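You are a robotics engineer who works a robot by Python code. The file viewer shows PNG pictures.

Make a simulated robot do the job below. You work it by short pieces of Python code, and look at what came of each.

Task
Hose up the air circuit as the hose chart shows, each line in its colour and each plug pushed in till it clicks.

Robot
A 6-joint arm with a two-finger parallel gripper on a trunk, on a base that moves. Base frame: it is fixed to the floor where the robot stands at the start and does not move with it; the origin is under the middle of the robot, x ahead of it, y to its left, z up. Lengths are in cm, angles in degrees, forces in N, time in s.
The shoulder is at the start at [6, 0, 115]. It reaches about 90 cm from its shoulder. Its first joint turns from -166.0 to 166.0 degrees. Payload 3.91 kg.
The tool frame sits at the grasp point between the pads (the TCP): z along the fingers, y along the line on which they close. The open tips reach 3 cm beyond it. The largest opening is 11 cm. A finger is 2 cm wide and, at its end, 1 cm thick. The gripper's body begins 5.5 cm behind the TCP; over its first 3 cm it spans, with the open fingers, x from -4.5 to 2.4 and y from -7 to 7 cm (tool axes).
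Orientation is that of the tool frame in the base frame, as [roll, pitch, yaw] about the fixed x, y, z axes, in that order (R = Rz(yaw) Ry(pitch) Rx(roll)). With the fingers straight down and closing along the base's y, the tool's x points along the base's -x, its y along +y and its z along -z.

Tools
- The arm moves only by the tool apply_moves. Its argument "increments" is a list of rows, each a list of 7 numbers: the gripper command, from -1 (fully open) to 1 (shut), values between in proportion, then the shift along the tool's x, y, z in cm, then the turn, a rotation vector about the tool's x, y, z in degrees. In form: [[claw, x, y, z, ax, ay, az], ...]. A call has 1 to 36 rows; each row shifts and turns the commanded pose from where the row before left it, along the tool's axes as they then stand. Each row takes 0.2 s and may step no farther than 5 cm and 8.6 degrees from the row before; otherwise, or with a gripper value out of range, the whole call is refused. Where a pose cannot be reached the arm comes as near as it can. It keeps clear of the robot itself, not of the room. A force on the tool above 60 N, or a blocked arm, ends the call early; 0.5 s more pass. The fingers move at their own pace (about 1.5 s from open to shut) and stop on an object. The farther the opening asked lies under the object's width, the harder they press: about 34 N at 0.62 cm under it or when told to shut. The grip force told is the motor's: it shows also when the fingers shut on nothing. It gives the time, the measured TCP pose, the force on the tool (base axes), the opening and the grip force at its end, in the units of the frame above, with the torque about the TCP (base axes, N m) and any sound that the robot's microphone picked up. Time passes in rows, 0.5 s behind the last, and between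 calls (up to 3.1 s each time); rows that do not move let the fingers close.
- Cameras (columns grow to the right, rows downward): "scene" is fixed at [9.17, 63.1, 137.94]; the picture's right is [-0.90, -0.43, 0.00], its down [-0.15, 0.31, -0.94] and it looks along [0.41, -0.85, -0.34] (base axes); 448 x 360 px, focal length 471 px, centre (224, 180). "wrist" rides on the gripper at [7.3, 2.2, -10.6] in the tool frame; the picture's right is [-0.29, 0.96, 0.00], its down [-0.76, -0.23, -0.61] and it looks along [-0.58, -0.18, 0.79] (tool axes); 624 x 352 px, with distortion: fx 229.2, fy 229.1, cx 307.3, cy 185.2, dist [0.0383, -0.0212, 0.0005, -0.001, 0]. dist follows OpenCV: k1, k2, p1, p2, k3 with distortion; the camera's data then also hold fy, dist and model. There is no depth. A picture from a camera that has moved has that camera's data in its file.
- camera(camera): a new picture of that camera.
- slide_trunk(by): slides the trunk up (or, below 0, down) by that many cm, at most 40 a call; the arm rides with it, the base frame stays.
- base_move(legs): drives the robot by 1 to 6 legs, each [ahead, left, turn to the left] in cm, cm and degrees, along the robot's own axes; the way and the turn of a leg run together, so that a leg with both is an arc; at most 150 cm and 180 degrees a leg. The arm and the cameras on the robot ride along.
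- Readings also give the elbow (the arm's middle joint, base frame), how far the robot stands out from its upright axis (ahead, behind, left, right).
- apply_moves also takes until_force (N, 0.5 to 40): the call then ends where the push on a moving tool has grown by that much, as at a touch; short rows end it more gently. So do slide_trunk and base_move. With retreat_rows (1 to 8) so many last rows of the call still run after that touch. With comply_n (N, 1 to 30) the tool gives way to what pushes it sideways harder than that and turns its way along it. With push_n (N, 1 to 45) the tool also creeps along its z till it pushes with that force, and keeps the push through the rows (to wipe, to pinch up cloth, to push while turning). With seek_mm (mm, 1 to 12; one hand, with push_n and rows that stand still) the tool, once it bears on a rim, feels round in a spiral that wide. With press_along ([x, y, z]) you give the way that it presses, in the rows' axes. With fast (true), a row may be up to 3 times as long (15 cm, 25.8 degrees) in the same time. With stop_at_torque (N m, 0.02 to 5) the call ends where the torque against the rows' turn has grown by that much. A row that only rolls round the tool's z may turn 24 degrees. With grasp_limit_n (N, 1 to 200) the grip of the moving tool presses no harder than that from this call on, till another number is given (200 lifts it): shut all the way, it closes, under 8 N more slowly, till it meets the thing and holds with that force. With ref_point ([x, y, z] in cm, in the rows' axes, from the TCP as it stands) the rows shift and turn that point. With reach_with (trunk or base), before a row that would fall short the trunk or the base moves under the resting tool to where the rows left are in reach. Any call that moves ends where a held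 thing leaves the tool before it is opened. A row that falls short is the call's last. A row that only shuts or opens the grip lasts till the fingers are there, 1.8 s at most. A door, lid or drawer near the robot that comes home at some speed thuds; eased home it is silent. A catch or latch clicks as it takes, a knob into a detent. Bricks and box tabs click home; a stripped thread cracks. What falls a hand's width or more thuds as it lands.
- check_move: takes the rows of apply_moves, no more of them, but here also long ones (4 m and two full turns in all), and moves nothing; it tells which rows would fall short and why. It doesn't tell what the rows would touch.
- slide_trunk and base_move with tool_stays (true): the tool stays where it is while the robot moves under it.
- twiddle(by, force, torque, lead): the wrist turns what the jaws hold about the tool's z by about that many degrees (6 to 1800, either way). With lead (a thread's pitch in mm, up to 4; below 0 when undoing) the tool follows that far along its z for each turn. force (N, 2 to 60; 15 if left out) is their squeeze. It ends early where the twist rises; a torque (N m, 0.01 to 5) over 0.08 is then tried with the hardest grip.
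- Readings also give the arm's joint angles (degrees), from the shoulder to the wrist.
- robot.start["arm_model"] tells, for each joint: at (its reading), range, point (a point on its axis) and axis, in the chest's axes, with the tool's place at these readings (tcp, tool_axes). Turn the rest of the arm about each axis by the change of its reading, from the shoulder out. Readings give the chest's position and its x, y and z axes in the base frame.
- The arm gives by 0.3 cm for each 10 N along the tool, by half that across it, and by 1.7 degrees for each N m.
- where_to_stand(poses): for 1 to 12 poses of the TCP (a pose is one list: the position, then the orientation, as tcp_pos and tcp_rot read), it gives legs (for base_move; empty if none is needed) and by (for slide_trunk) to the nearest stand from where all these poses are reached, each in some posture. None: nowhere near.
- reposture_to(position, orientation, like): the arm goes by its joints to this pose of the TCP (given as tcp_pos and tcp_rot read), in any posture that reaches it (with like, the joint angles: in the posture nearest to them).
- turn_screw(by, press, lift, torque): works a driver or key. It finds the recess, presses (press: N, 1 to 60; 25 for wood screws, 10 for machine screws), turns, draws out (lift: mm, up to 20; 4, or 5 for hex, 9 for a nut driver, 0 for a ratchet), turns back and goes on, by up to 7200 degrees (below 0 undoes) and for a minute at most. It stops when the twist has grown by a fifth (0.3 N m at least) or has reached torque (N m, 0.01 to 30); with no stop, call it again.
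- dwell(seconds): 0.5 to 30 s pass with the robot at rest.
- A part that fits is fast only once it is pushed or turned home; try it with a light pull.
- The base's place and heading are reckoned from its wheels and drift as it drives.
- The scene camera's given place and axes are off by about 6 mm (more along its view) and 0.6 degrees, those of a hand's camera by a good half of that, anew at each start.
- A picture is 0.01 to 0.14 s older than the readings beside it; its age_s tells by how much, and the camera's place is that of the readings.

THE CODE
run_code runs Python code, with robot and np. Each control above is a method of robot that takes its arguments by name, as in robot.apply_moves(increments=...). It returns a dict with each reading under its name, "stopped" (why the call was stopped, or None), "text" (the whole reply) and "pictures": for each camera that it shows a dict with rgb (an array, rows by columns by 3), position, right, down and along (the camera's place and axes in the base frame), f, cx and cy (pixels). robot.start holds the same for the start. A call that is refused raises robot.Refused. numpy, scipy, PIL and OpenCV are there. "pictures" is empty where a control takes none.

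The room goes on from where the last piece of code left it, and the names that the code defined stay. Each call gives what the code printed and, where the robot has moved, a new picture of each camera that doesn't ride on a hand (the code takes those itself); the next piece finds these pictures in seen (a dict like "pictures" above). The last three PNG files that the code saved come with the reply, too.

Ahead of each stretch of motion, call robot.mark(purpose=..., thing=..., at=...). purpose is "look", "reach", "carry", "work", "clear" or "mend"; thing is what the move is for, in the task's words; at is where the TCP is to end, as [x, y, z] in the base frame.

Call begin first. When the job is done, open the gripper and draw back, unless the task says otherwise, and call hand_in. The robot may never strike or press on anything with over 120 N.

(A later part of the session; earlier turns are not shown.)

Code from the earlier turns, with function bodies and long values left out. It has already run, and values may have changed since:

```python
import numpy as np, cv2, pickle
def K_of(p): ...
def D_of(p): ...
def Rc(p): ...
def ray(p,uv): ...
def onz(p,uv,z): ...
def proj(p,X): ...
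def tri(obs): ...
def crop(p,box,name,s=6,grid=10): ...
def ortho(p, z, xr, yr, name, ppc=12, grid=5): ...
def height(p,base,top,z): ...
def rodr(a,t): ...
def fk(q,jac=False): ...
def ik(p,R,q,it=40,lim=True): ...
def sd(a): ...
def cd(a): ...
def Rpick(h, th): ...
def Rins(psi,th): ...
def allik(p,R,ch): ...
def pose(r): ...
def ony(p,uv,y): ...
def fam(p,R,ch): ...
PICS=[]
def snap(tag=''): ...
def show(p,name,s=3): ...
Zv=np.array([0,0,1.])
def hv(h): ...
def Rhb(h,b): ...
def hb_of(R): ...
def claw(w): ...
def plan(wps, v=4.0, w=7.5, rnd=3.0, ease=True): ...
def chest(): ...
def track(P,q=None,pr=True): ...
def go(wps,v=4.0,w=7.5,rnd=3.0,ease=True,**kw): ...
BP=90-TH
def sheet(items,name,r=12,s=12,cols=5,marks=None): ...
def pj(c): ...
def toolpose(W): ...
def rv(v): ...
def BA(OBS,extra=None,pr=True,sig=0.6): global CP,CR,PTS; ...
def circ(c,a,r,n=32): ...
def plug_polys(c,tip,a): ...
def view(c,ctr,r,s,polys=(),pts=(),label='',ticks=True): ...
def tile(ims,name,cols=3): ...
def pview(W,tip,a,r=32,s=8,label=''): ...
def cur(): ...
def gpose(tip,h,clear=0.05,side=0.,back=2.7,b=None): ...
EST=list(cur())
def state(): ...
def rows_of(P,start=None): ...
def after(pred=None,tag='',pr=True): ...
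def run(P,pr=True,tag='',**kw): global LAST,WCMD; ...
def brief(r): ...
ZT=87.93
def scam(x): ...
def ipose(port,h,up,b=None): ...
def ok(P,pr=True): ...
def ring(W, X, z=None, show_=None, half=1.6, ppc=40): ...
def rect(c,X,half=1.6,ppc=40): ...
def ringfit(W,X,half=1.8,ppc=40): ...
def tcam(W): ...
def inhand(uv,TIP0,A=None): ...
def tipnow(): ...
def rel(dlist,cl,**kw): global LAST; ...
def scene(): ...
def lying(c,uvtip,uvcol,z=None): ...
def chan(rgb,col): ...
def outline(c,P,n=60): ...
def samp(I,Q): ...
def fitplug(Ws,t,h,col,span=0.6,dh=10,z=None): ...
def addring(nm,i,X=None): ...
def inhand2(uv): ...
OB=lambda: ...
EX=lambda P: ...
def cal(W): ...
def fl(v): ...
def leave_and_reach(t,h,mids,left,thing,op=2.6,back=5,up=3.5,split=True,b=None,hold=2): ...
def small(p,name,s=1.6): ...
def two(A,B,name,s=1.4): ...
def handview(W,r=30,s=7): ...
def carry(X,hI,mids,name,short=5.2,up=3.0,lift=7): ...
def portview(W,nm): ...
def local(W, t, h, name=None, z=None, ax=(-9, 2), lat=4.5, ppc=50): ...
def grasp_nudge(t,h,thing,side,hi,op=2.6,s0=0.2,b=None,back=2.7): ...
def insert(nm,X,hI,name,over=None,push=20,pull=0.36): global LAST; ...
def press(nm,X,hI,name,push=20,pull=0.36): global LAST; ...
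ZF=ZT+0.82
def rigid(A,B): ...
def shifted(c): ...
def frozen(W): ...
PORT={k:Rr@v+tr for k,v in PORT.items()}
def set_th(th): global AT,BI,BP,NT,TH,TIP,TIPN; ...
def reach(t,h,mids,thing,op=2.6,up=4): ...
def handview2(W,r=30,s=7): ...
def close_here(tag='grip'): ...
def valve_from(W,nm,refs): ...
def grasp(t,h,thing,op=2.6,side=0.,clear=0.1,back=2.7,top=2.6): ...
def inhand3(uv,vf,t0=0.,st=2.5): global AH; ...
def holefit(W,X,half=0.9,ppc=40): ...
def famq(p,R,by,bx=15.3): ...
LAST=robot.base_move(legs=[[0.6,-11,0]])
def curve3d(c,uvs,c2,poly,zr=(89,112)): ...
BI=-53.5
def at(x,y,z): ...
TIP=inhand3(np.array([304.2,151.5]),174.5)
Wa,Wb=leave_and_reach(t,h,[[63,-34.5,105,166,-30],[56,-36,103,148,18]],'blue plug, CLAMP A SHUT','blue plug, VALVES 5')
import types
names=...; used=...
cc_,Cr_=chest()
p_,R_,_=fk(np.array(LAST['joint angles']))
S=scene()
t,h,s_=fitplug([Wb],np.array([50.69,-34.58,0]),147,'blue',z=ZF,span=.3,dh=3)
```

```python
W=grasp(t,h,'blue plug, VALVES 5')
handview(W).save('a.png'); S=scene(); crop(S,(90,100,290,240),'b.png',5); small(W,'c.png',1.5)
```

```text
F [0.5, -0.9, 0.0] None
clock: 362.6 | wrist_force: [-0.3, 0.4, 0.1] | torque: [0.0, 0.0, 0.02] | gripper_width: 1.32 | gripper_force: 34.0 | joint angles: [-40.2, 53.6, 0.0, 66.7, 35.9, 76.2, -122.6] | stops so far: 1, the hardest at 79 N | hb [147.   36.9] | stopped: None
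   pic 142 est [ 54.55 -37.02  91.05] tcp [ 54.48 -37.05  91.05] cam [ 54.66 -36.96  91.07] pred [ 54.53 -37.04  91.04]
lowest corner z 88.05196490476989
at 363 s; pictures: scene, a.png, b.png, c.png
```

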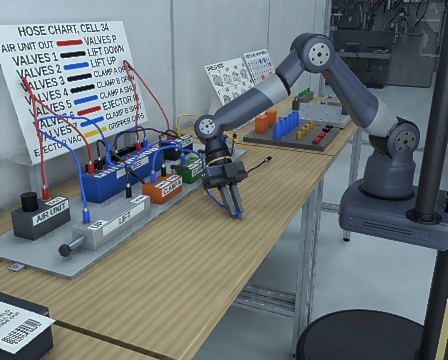

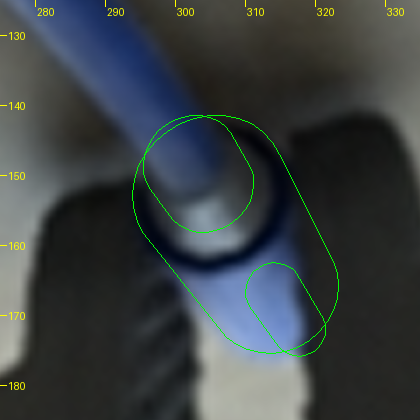

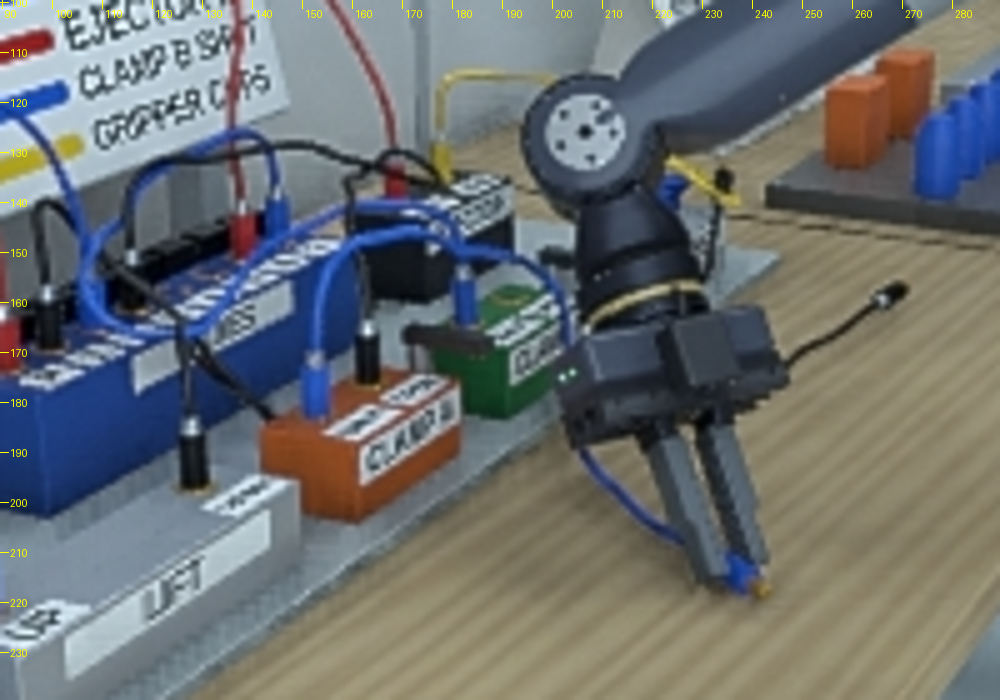

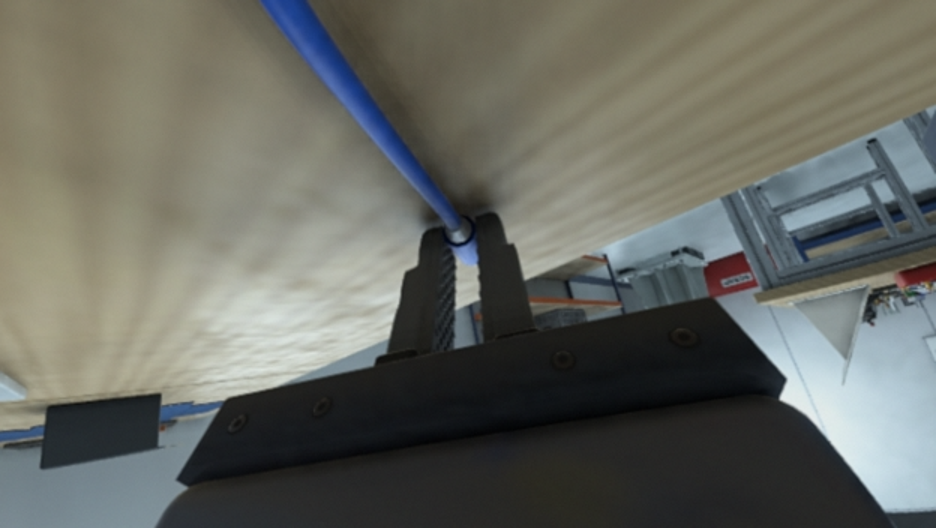

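```python
hI=182
W=carry(PORT['V5'],hI,[[61,-37,110,160,-2],[75,-44,115,176,-40]],'blue plug, VALVES 5',short=4.5,up=5.5,lift=8)
small(W,'a.png',2); S=scene(); crop(S,(70,80,270,220),'b.png',5)
ims=[]
for nm in ('V4','V5'):
    Q,im=portview(W,nm); ims.append(im)
tile(ims+[handview(W)],'c.png')
```

```text
rows 16 err 0.00 min [ -48.   38.   44.  -45.   35. -127.] max [ -34.   54.   67.   36.   92. -113.] step [ 3.  3.  4.  7. 10.  3.] end [ -34.   47.   58.  -45.   35. -121.]
clock: 366.3 | wrist_force: [0.1, 0.2, 0.1] | torque: [0.02, 0.0, 0.01] | gripper_width: 1.32 | gripper_force: 33.7 | joint angles: [-34.3, 46.8, 0.0, 58.2, -45.4, 34.9, -120.3] | stops so far: 1, the hardest at 79 N | hb [181.8 -53. ] | stopped: None
   pic 143 est [ 85.7  -47.2  106.06] tcp [ 85.71 -47.14 106.03] cam [ 85.71 -47.2  106.11] pred [ 85.69 -47.23 106.04]
V4 ring [ 92.56 -42.94  95.99] vs [ 92.38 -43.15  95.99] r0 0.925 score 2.5
V5 ring [ 92.95 -46.85  95.99] vs [ 92.48 -46.98  95.99] r0 0.700 score 1.0
at 366 s; pictures: scene, a.png, b.png, c.png
```

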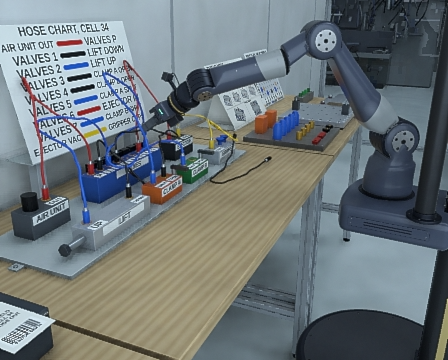

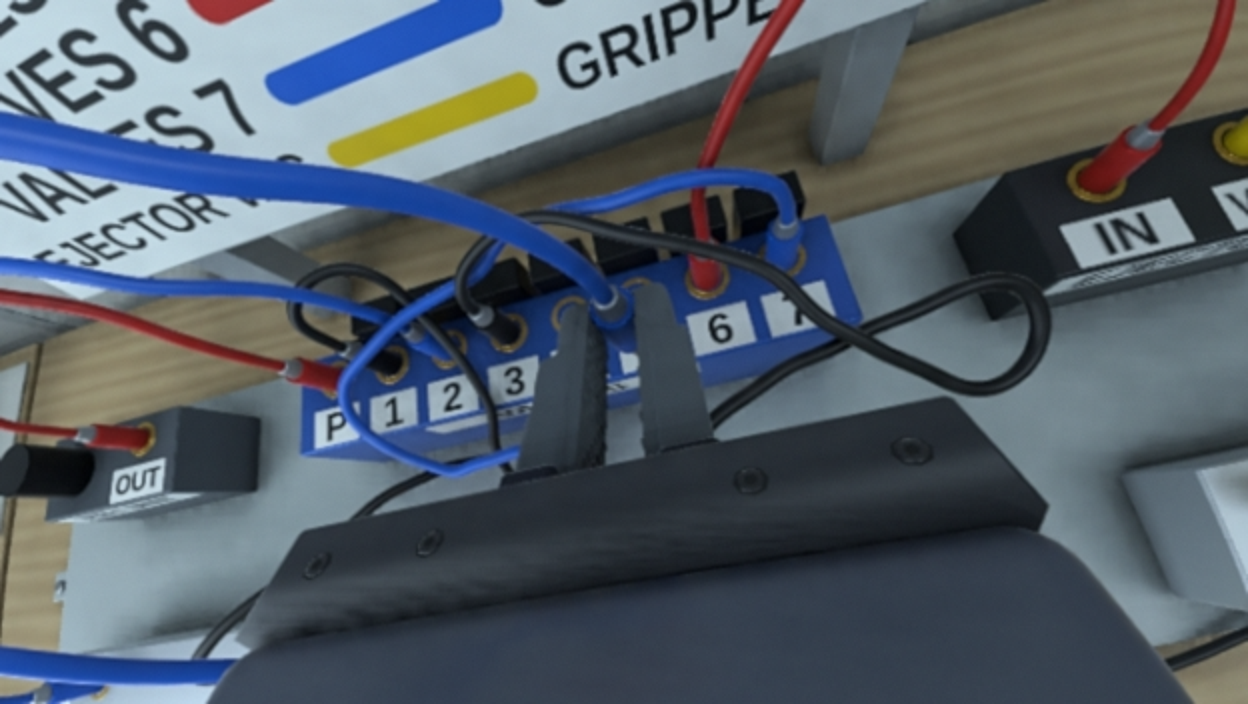

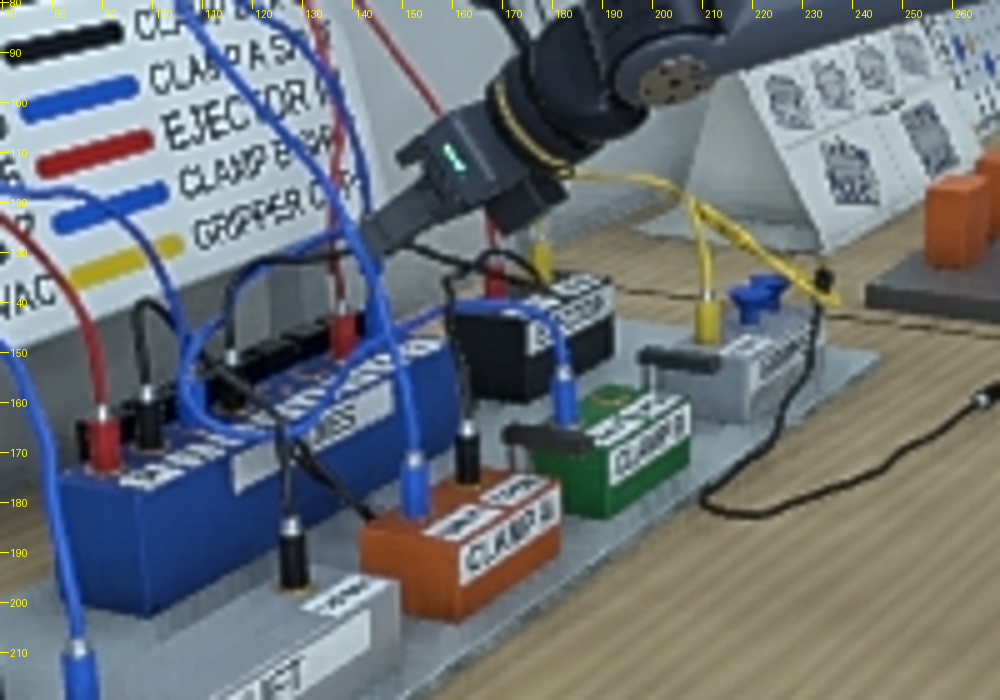

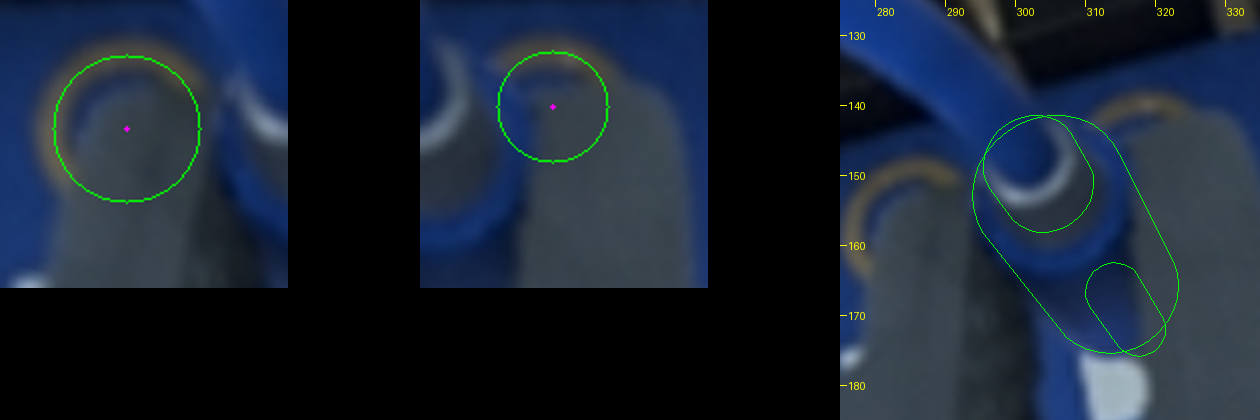

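```python
X=valve_from(W,'V5',['V1','V3','V6','V7']); print(X)
c_=cal(W)
tile([view(c_,proj(c_,PORT[k]),16,10,[proj(c_,circ(PORT[k]+(X-PORT['V5']),Zv,0.95,40))],label=k) for k in ('V3','V4','V5','V6')],'a.png',4)
TN=inhand3(np.array([304.5,152.3]),175.8); print(TIP,TN)
for i in (129,130,131):
    for k in ('V4','V5'):
        Q,u,r0,sc,im=ringfit(PICS[i],PORT[k]); print(i,k,Q,round(r0,2),round(sc,1))
```

```text
V1 [0.06 0.06 0.  ] 0.925 5.4
V3 [0.11 0.11 0.  ] 0.925 5.7
V6 [0.16 0.21 0.  ] 0.95 7.6
V7 [ 0.01 -0.06  0.  ] 0.7 2.5
[ 92.57 -46.9   95.99]
inhand axial,perp,y,tilt [-0.01  0.02 -0.01 -0.55]
[-2.25 -0.01  4.57] [-2.24 -0.02  4.58]
129 V4 [ 92.41 -42.99  95.99] 1.0 19.9
129 V5 [ 92.52 -46.82  95.99] 1.0 21.2
130 V4 [ 92.41 -42.87  95.99] 0.98 21.5
130 V5 [ 92.52 -46.7   95.99] 1.0 23.1
131 V4 [ 92.36 -43.04  95.99] 0.98 14.7
131 V5 [ 92.47 -46.82  95.99] 0.98 15.5
at 366 s; pictures: a.png
```

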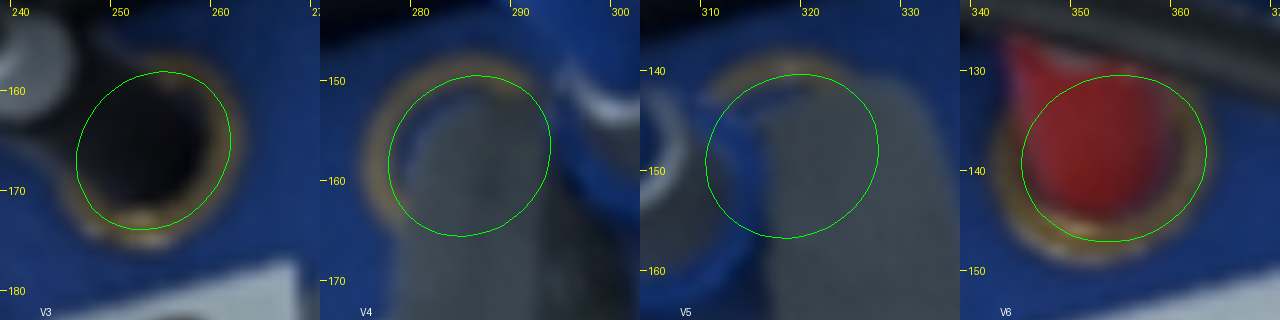

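```python
TIP=TN; X=np.array([92.5,-46.8,95.99])
robot.mark(purpose='carry',thing='blue plug, VALVES 5',at=fl(ipose(X,hI,0.45)))
W=go([[*(ipose(X,hI,2.6)+3.0*hv(hI)),hI,BI,0],[*ipose(X,hI,1.6),hI,BI,0],[*ipose(X,hI,0.45),hI,BI,0]],v=2.2,rnd=0.7,pr=False)
e=tipnow()-X; print('over',e,LAST['wrist_force'])
small(W,'a.png',2)
print(valve_from(W,'V5',['V3','V4','V6']))
if np.hypot(*e[:2])<0.35 and np.linalg.norm(LAST['wrist_force'])<3:
    W=press('V5',X,hI,'blue plug, VALVES 5'); small(W,'b.png',2)
```

```text
over [0.07 0.01 0.41] [-0.9, 0.3, 0.3]
V3 [0.01 0.16 0.  ] 0.975 9.2
V4 [0.06 0.26 0.  ] 0.925 5.3
V6 [-0.04  0.24  0.  ] 0.975 9.5
[ 92.5  -46.76  95.99]
3.9 s ['wrist_force: [-1.8, 0.3, 4.0]', 'gripper_width: 1.32', 'the tool went since the first touch: [-0.1, -0.02, -1.02]', 'heard: snap', 'stopped in row 10: it sank and bears again, or is held from two sides; the commanded pose is now the measured one'] [182.4 -54.6] tip [-0.02  0.07 -1.16]
PULL [-2.21, -1.24, -4.73] tip [-0.01  0.02 -1.19] []
at 373 s; pictures: scene, a.png, b.png
```

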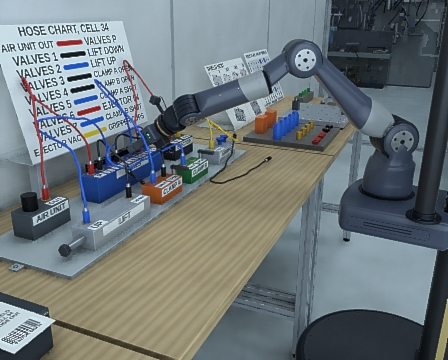

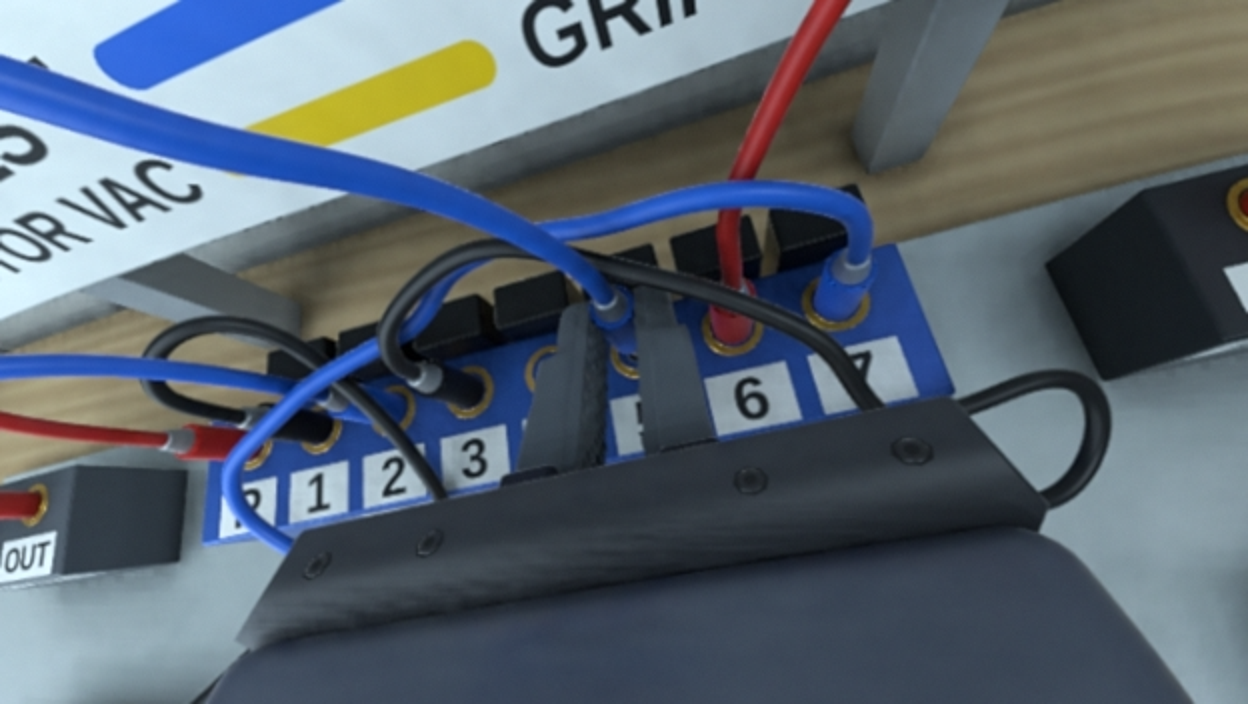

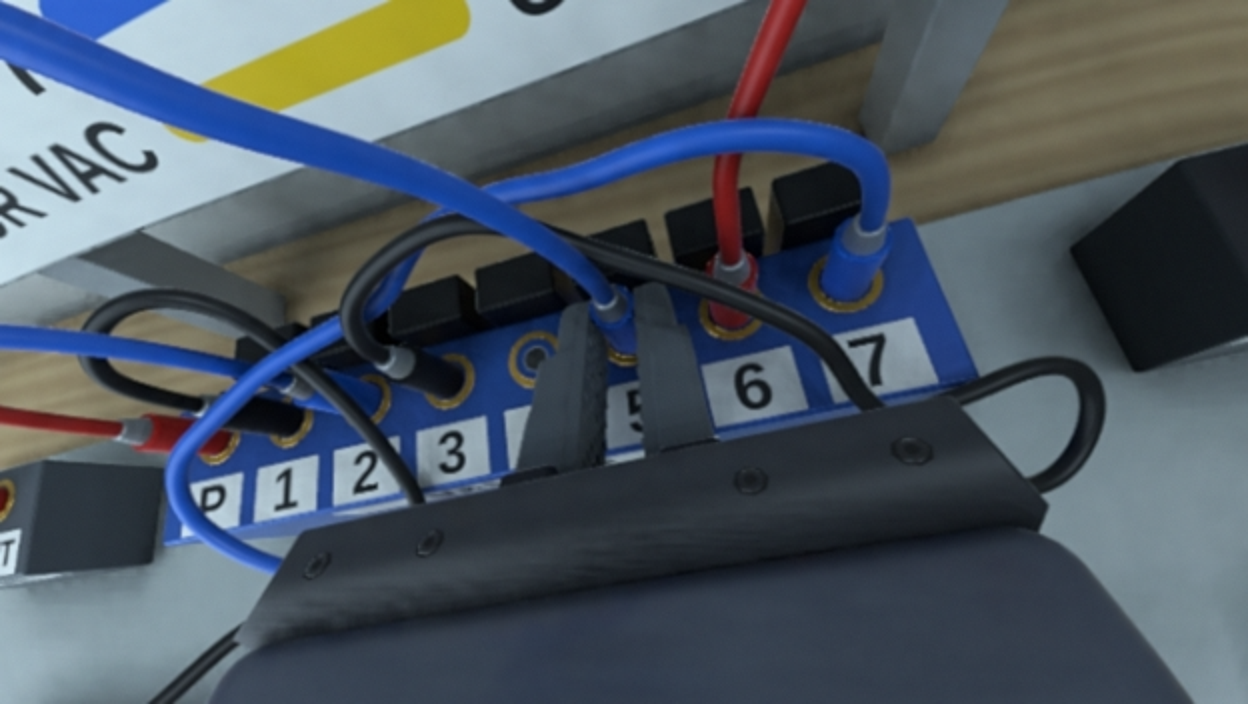

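```python
tq=np.array([75,-82,95.]); L=[]
for i,Wp in enumerate(PICS):
    c_=cal(Wp); d_=tq-c_['position']
    if d_@c_['along']<=0.3*np.linalg.norm(d_): continue
    uv=np.ravel(proj(c_,tq))
    if 10<uv[0]<614 and 5<uv[1]<345 and np.linalg.norm(d_)<60 and i>85: print(i,np.round(uv),round(np.linalg.norm(d_),1),Wp.get('tag'),np.round(c_['position'])); L.append(i)
S=scene(); crop(S,(170,100,280,190),'a.png',9)
```

```text
88 [484. 226.] 22.2 pushed IN [ 84. -67. 109.]
89 [508. 232.] 22.3 pulled IN [ 84. -67. 109.]
95 [504. 130.] 33.0  [ 72. -54. 112.]
96 [146. 236.] 32.1 pushed BSHUT [ 71. -54. 109.]
97 [189. 222.] 32.2 pulled BSHUT [ 71. -54. 110.]
103 [373. 195.] 35.0  [ 88. -56. 114.]
110 [ 25. 311.] 45.4 pre port [ 66. -42. 114.]
120 [276.  34.] 33.9 unhook [ 58. -79. 124.]
122 [355.  49.] 41.0 lift [ 59. -71. 131.]
124 [429. 164.] 41.2 mid [ 70. -47. 116.]
143 [386. 198.] 40.7 pre port [ 82. -50. 119.]
at 373 s; pictures: a.png
```

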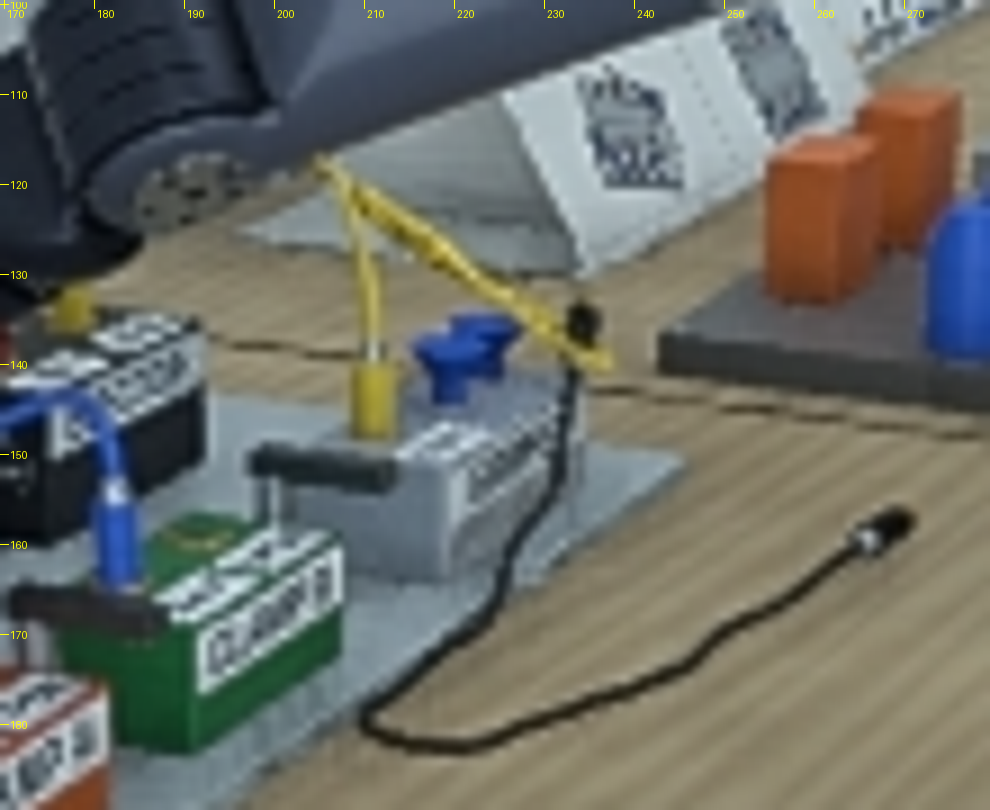

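```python
ims=[]
for i in range(86,len(PICS)):
    c_=cal(PICS[i]); d_=tq-c_['position']
    if d_@c_['along']<=0.2*np.linalg.norm(d_): continue
    uv=np.ravel(proj(c_,tq))
    if -20<uv[0]<644 and -20<uv[1]<370 and np.linalg.norm(d_)<70: ims.append(view(c_,uv,60,3,pts=[uv],label=str(i)))
print(len(ims)); tile(ims[:15],'a.png',5)
```

```text
16
at 373 s; pictures: a.png
```

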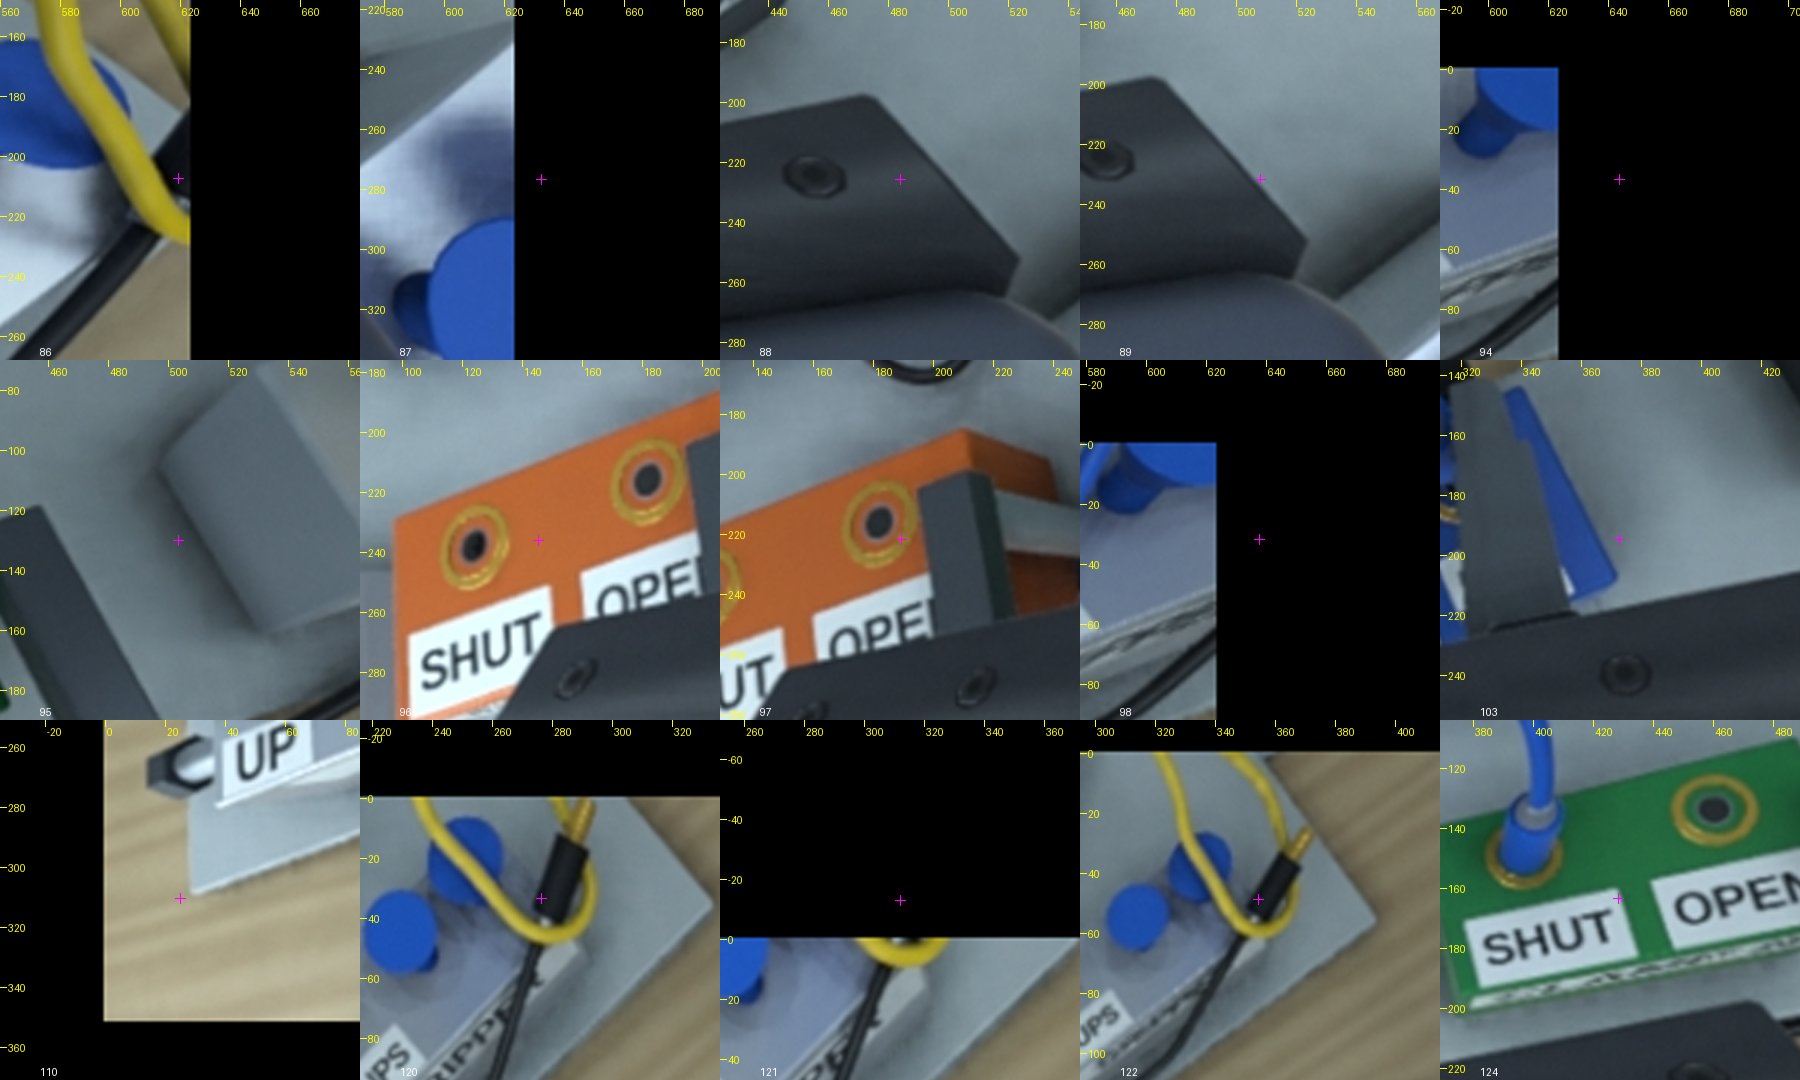

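```python
c,Cr=chest(); set_th(52)
t=np.array([61.9,-86.2,ZT+.68]); h=-92
print('pick',famq(gpose(t,h),Rhb(h,BP),-77.7,15.9))
for by in (-42,-36,-30):
    print('base',by)
    print('  drag',famq([46,-10,98],Rhb(-110,35),by), famq([44,-4,98],Rhb(-100,35),by))
    for nm,hs in (('BOPEN',(-190,-180)),('V4',(-180,-170,-160))):
        for hh in hs: print('  ',nm,hh,famq(ipose(PORT[nm],hh,0),Rhb(hh,BI),by))
    print('  pick2',famq(gpose([63,-60,0],-68),Rhb(-68,BP),by))
print([ (i,np.round(PICS[i]['tcp'],0)) for i in (55,56,114,115)])
```

```text
pick [[-14, 38, 97, -42, 63, 131]]
base -42
  drag [[-58, 43, 72, -8, 99, 168]] [[-65, 48, 62, -10, 103, 164]]
   BOPEN -190 [[16, 32, 99, 120, 7, 55]]
   BOPEN -180 [[20, 33, 97, 93, 17, 73]]
   V4 -180 [[-1, 45, 71, 4, 12, 175]]
   V4 -170 [[3, 46, 70, 41, 17, 131]]
   V4 -160 [[6, 48, 67, 53, 27, 112]]
  pick2 [[1, 32, 110, -63, 39, 116]]
base -36
  drag [[-54, 37, 83, -10, 94, 165]] [[-62, 41, 76, -11, 97, 163]]
   BOPEN -190 [[23, 35, 95, 93, 12, 77]]
   BOPEN -180 [[27, 36, 92, 82, 23, 79]]
   V4 -180 [[6, 46, 70, 25, 14, 151]]
   V4 -170 [[9, 47, 68, 48, 22, 121]]
   V4 -160 [[12, 49, 64, 55, 33, 108]]
  pick2 [[11, 33, 108, -66, 34, 111]]
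base -30
  drag [[-49, 31, 93, -13, 90, 161]] [[-59, 34, 87, -13, 92, 160]]
   BOPEN -190 [[30, 38, 89, 80, 18, 86]]
   BOPEN -180 [[34, 40, 85, 74, 28, 84]]
   V4 -180 [[12, 47, 67, 37, 18, 135]]
   V4 -170 [[15, 49, 64, 51, 27, 115]]
   V4 -160 [[18, 52, 59, 54, 38, 105]]
  pick2 [[20, 35, 105, -67, 29, 104]]
[(55, array([ 73., -33., 112.])), (56, array([ 73., -56., 112.])), (114, array([ 61., -47., 104.])), (115, array([ 61., -58., 104.]))]
at 373 s; pictures: none, as the robot has not moved
```

```python
s0=state(); zt=EST[1][:,2]
G=gpose(t,h); pre=G+[0,0,3.5]-1.5*hv(h)
P=np.r_[[[*(s0[:3]-[0,0,.1]),s0[3],s0[4],2.4]]*2,plan([[*(s0[:3]-5*zt+[0,0,.5]),s0[3],s0[4],2.4],[75,-49,110,168,-42,2.6],[64,-58,112,80,-5,2.6],[59,-70,109,-35,12,2.6],[60.5,-77,101,-85,33,2.6],[*pre,h,BP,2.6]],w=8.2,rnd=2.5)]
P[:5,5]=2.4
k=int(np.argmax(P[:,3]<166)); print(len(P),k,np.round(P[k-1],1))
e_,q_=track(P)
Pa,Pb=P[:k],P[k:]
print(len(Pa),len(Pb)); 
print(robot.check_move(increments=rows_of(P[:36]))['text'][:300])
```

```text
42 7 [ 75.7 -49.  109.4 167.4 -42.3   2.6]
rows 42 err 0.00 min [ -41.   10.   52.  -51.   30. -116.] max [-16.  57.  98.   0.  94. 128.] step [ 2.  6.  5.  4.  9. 10.] end [-16.  35.  96. -40.  68. 128.]
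7 35
every row is in reach
at 373 s; pictures: scene
```

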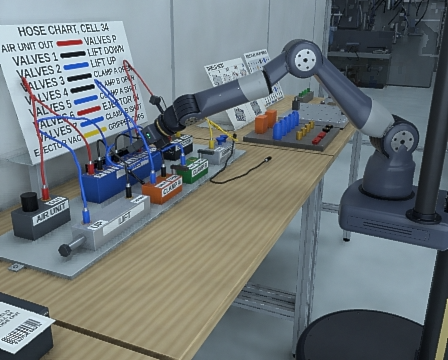

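```python
robot.mark(purpose='clear',thing='blue plug, VALVES 5',at=fl(Pa[-1][:3]))
Wa=run(Pa,tag='left V5',pr=False); EST[:]=[Pa[-1][:3].copy(),Rhb(*Pa[-1][3:5])]
robot.mark(purpose='reach',thing='black plug, CLAMP B OPEN',at=fl(G))
Wb=run(Pb,tag='pre grasp')
def hb_of(R):
    h=np.degrees(np.arctan2(R[1,1],R[0,1]))-90; h=(h+270)%360-270
    a=hv(h); return h,np.degrees(np.arctan2(R[:,2]@a,-R[2,2]))
two(Wa,Wb,'a.png')
print(fitplug([Wb],t,h,'black',z=ZF,span=.9))
local(Wb,t,h,'b.png',z=ZT+.7)
```

```text
clock: 382.4 | wrist_force: [-0.5, 0.7, 0.8] | torque: [0.0, 0.0, 0.0] | gripper_width: 2.57 | gripper_force: 0.1 | joint angles: [-15.9, 34.9, 0.0, 95.5, -40.2, 67.0, 128.1] | stops so far: 1, the hardest at 79 N | hb [-91.6  38. ] | stopped: None
   pic 148 est [ 62.44 -80.35  94.25] tcp [ 62.45 -80.28  94.25] cam [ 62.42 -80.43  94.24] pred [ 62.11 -80.16  94.46]
(array([ 61.96, -85.7 ,  88.75]), np.float64(-95.08026973593684), np.float64(0.4193400396482871))
at 382 s; pictures: scene, a.png, b.png
```

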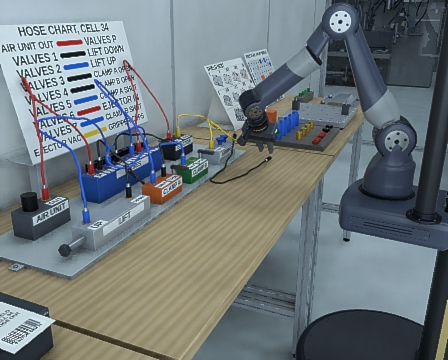

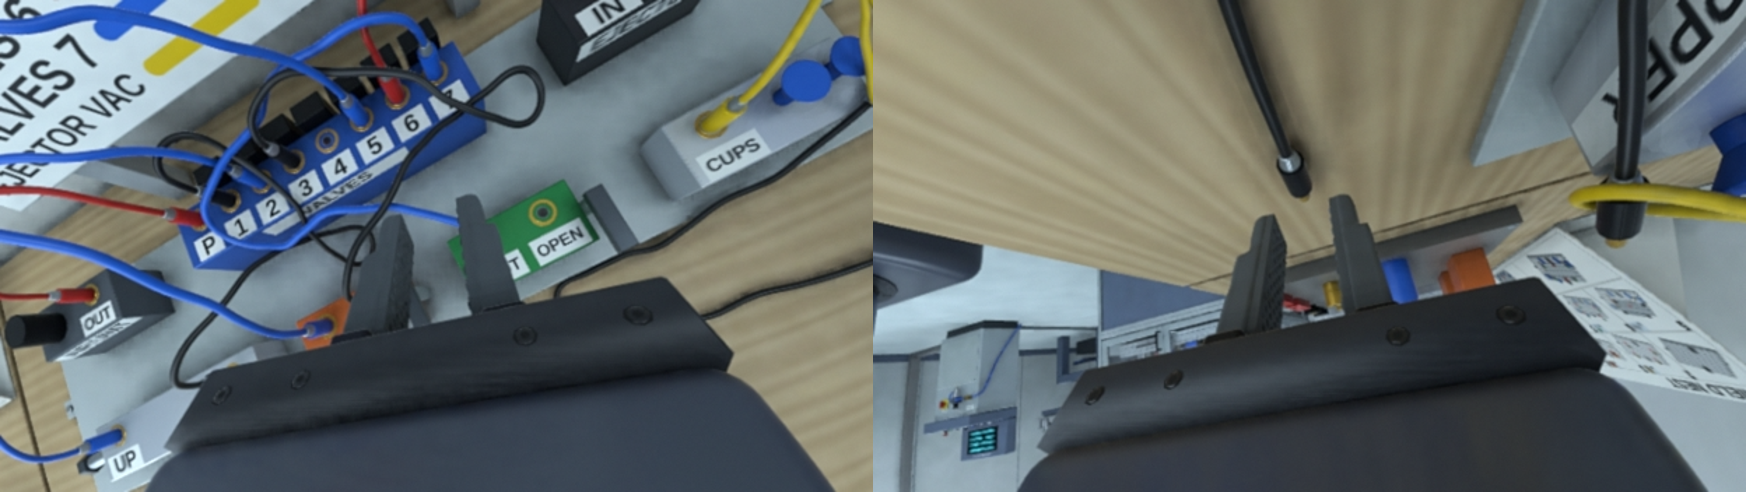

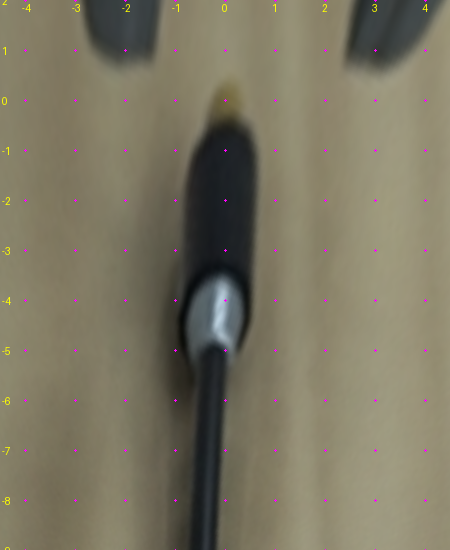

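```python
t,h,s_=fitplug([Wb],np.array([61.96,-85.7,0]),-95,'black',z=ZF,span=.2,dh=2); print(t,h,s_)
im1=pview(Wb,t,hv(h),r=24)
W=grasp(t,h,'black plug, CLAMP B OPEN')
tile([im1,handview(W)],'a.png'); small(W,'b.png',2)
```

```text
[ 61.96 -85.69  88.75] -95.07763026020748 0.419341379517146
F [0.8, -0.9, -0.1] None
clock: 385.7 | wrist_force: [-0.4, -0.8, 0.5] | torque: [-0.02, 0.01, -0.03] | gripper_width: 1.33 | gripper_force: 34.1 | joint angles: [-14.6, 39.3, 0.0, 95.4, -39.9, 65.1, 131.9] | stops so far: 1, the hardest at 79 N | hb [-95.2  37.8] | stopped: None
   pic 150 est [ 62.23 -81.06  91.14] tcp [ 62.2  -80.92  91.22] cam [ 62.17 -81.22  91.13] pred [ 62.27 -81.05  91.1 ]
lowest corner z 88.15705444217537
at 386 s; pictures: scene, a.png, b.png
```

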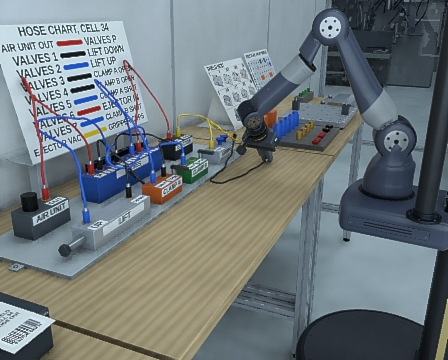

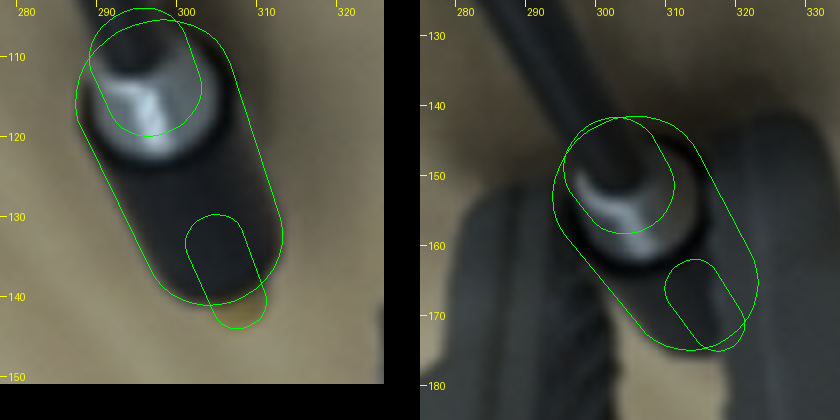

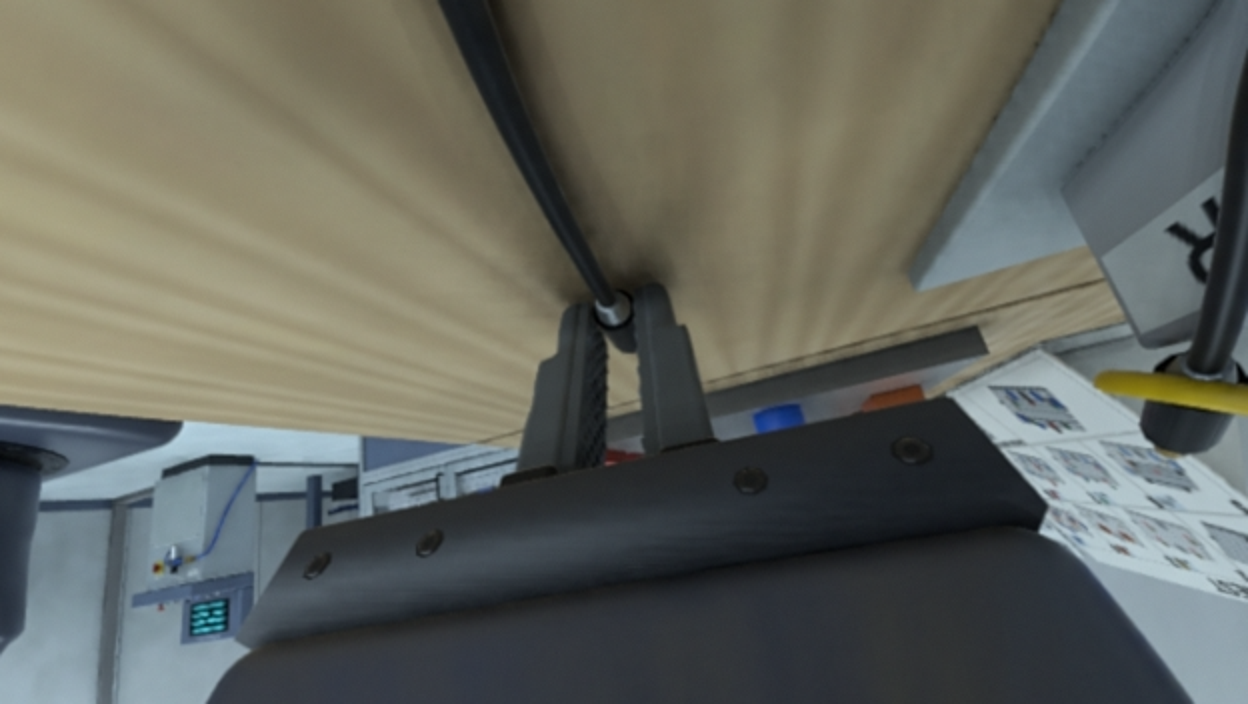

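```python
pts=[(264,160),(255,166),(247,173),(232,179),(220,182),(210,180)]
Q=np.array([onz(S,np.array(p,float)+[1,.4],ZT+.3) for p in pts]); print(np.round(Q,1)); 
Ln=np.linalg.norm(np.diff(Q,axis=0),axis=1).sum()+np.linalg.norm(Q[-1]-[74.5,-81,94.5]); print('hose',Ln)
robot.mark(purpose='carry',thing='black plug, CLAMP B OPEN',at=[51,-30,99])
P=plan([[61.5,-80.5,96,-96,38,0],[51.5,-78,99,-100,42,0]],rnd=2); ok(P); run(P,tag='lifted',pr=False)
LAST=robot.base_move(legs=[[-2.0,48,0]]); W=after(None,'drove'); print(LAST['robot x, y, heading'], state())
small(W,'a.png',1.6); S=scene(); crop(S,(150,100,350,260),'b.png',5)
```

```text
[[ 63.2 -81.7  88.2]
 [ 63.5 -74.2  88.2]
 [ 63.2 -66.5  88.2]
 [ 65.1 -59.3  88.2]
 [ 67.2 -55.3  88.2]
 [ 70.7 -55.5  88.2]]
hose 57.1286605980076
rows 5 err 0.00 min [-25.  22.  95. -40.  65. 130.] max [-15.  39. 108. -35.  79. 139.] step [3. 5. 4. 1. 4. 3.] end [-25.  22. 108. -35.  79. 139.]
clock: 390.8 | wrist_force: [0.0, -0.4, 0.3] | torque: [-0.06, -0.03, -0.06] | gripper_width: 1.33 | gripper_force: 33.8 | joint angles: [-24.8, 21.9, 0.0, 107.6, -34.6, 79.3, 138.7] | stops so far: 1, the hardest at 79 N | hb [-100.7   42.1] | stopped: None
   pic 152 est [ 50.91 -31.16  98.99] tcp [ 50.84 -31.09  98.96] cam [ 50.97 -31.23  99.03] pred None
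[15.22, -30.59, -2.5] [  50.91  -31.16   98.99 -100.7    42.08    0.  ]
at 392 s; pictures: scene, a.png, b.png
```

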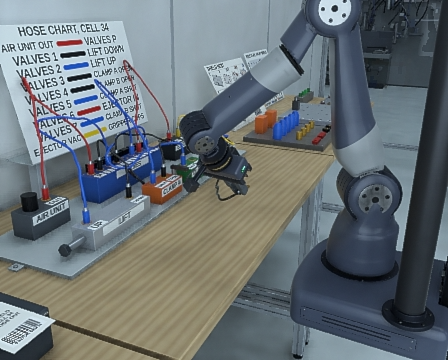

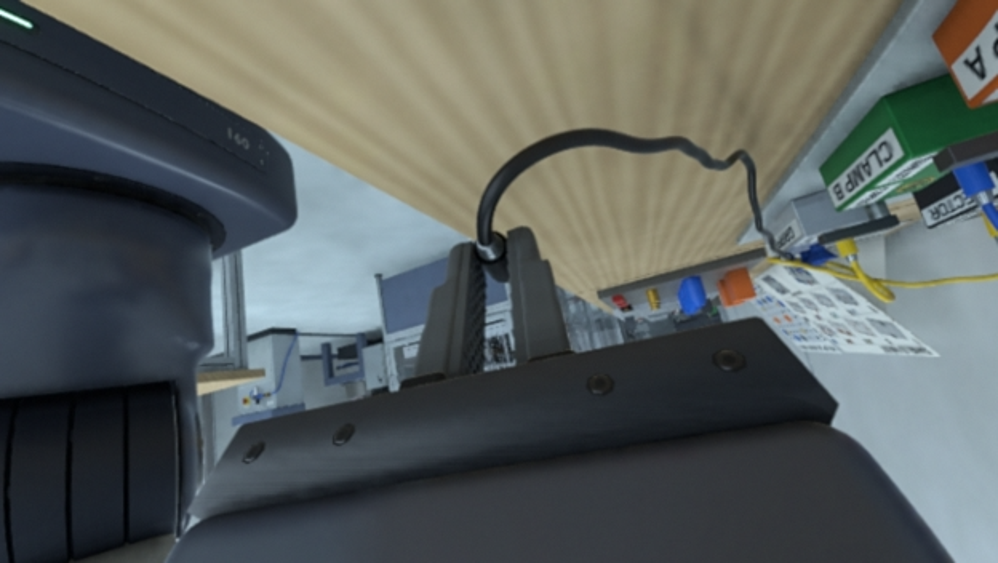

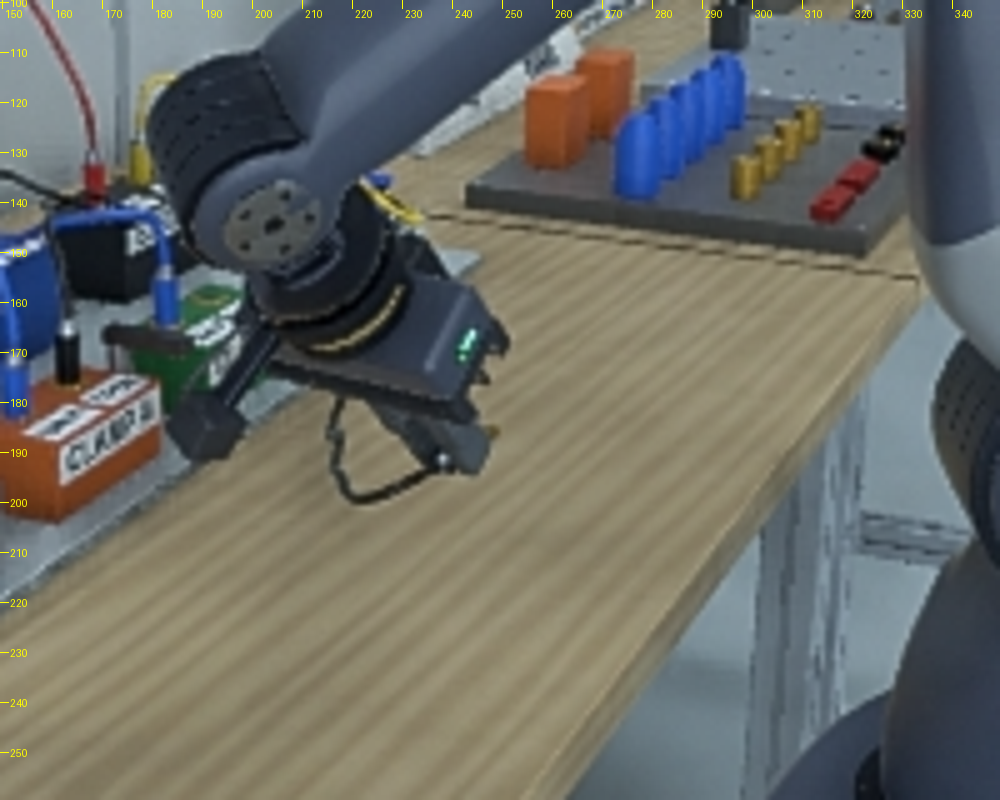

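```python
crop(W,(440,110,600,210),'a.png',8); print(LAST['text'])
```

```text
clock: 390.8
tcp_pos: [50.84, -31.09, 98.96]
tcp_rot: [-179.6, 42.1, 79.6]
wrist_force: [0.0, -0.4, 0.3]
torque: [-0.06, -0.03, -0.06]
gripper_width: 1.33
gripper_force: 33.8
joint angles: [-24.8, 21.9, 0.0, 107.6, -34.6, 79.3, 138.7]
elbow: [31.32, -26.99, 137.75]
trunk travel left (down, up): [-47.0, 12.0]
robot x, y, heading: [15.22, -30.59, -2.5]
stands out: [43.5, 29.6, 29.6, 29.6]
chest position: [15.37, -30.66, 103.07]
chest axes: [[0.9992, -0.0394, -0.0004], [0.0394, 0.9992, -0.0007], [0.0004, 0.0007, 1.0]]
stops so far: 1, the hardest at 79 N
at 392 s; pictures: a.png
```

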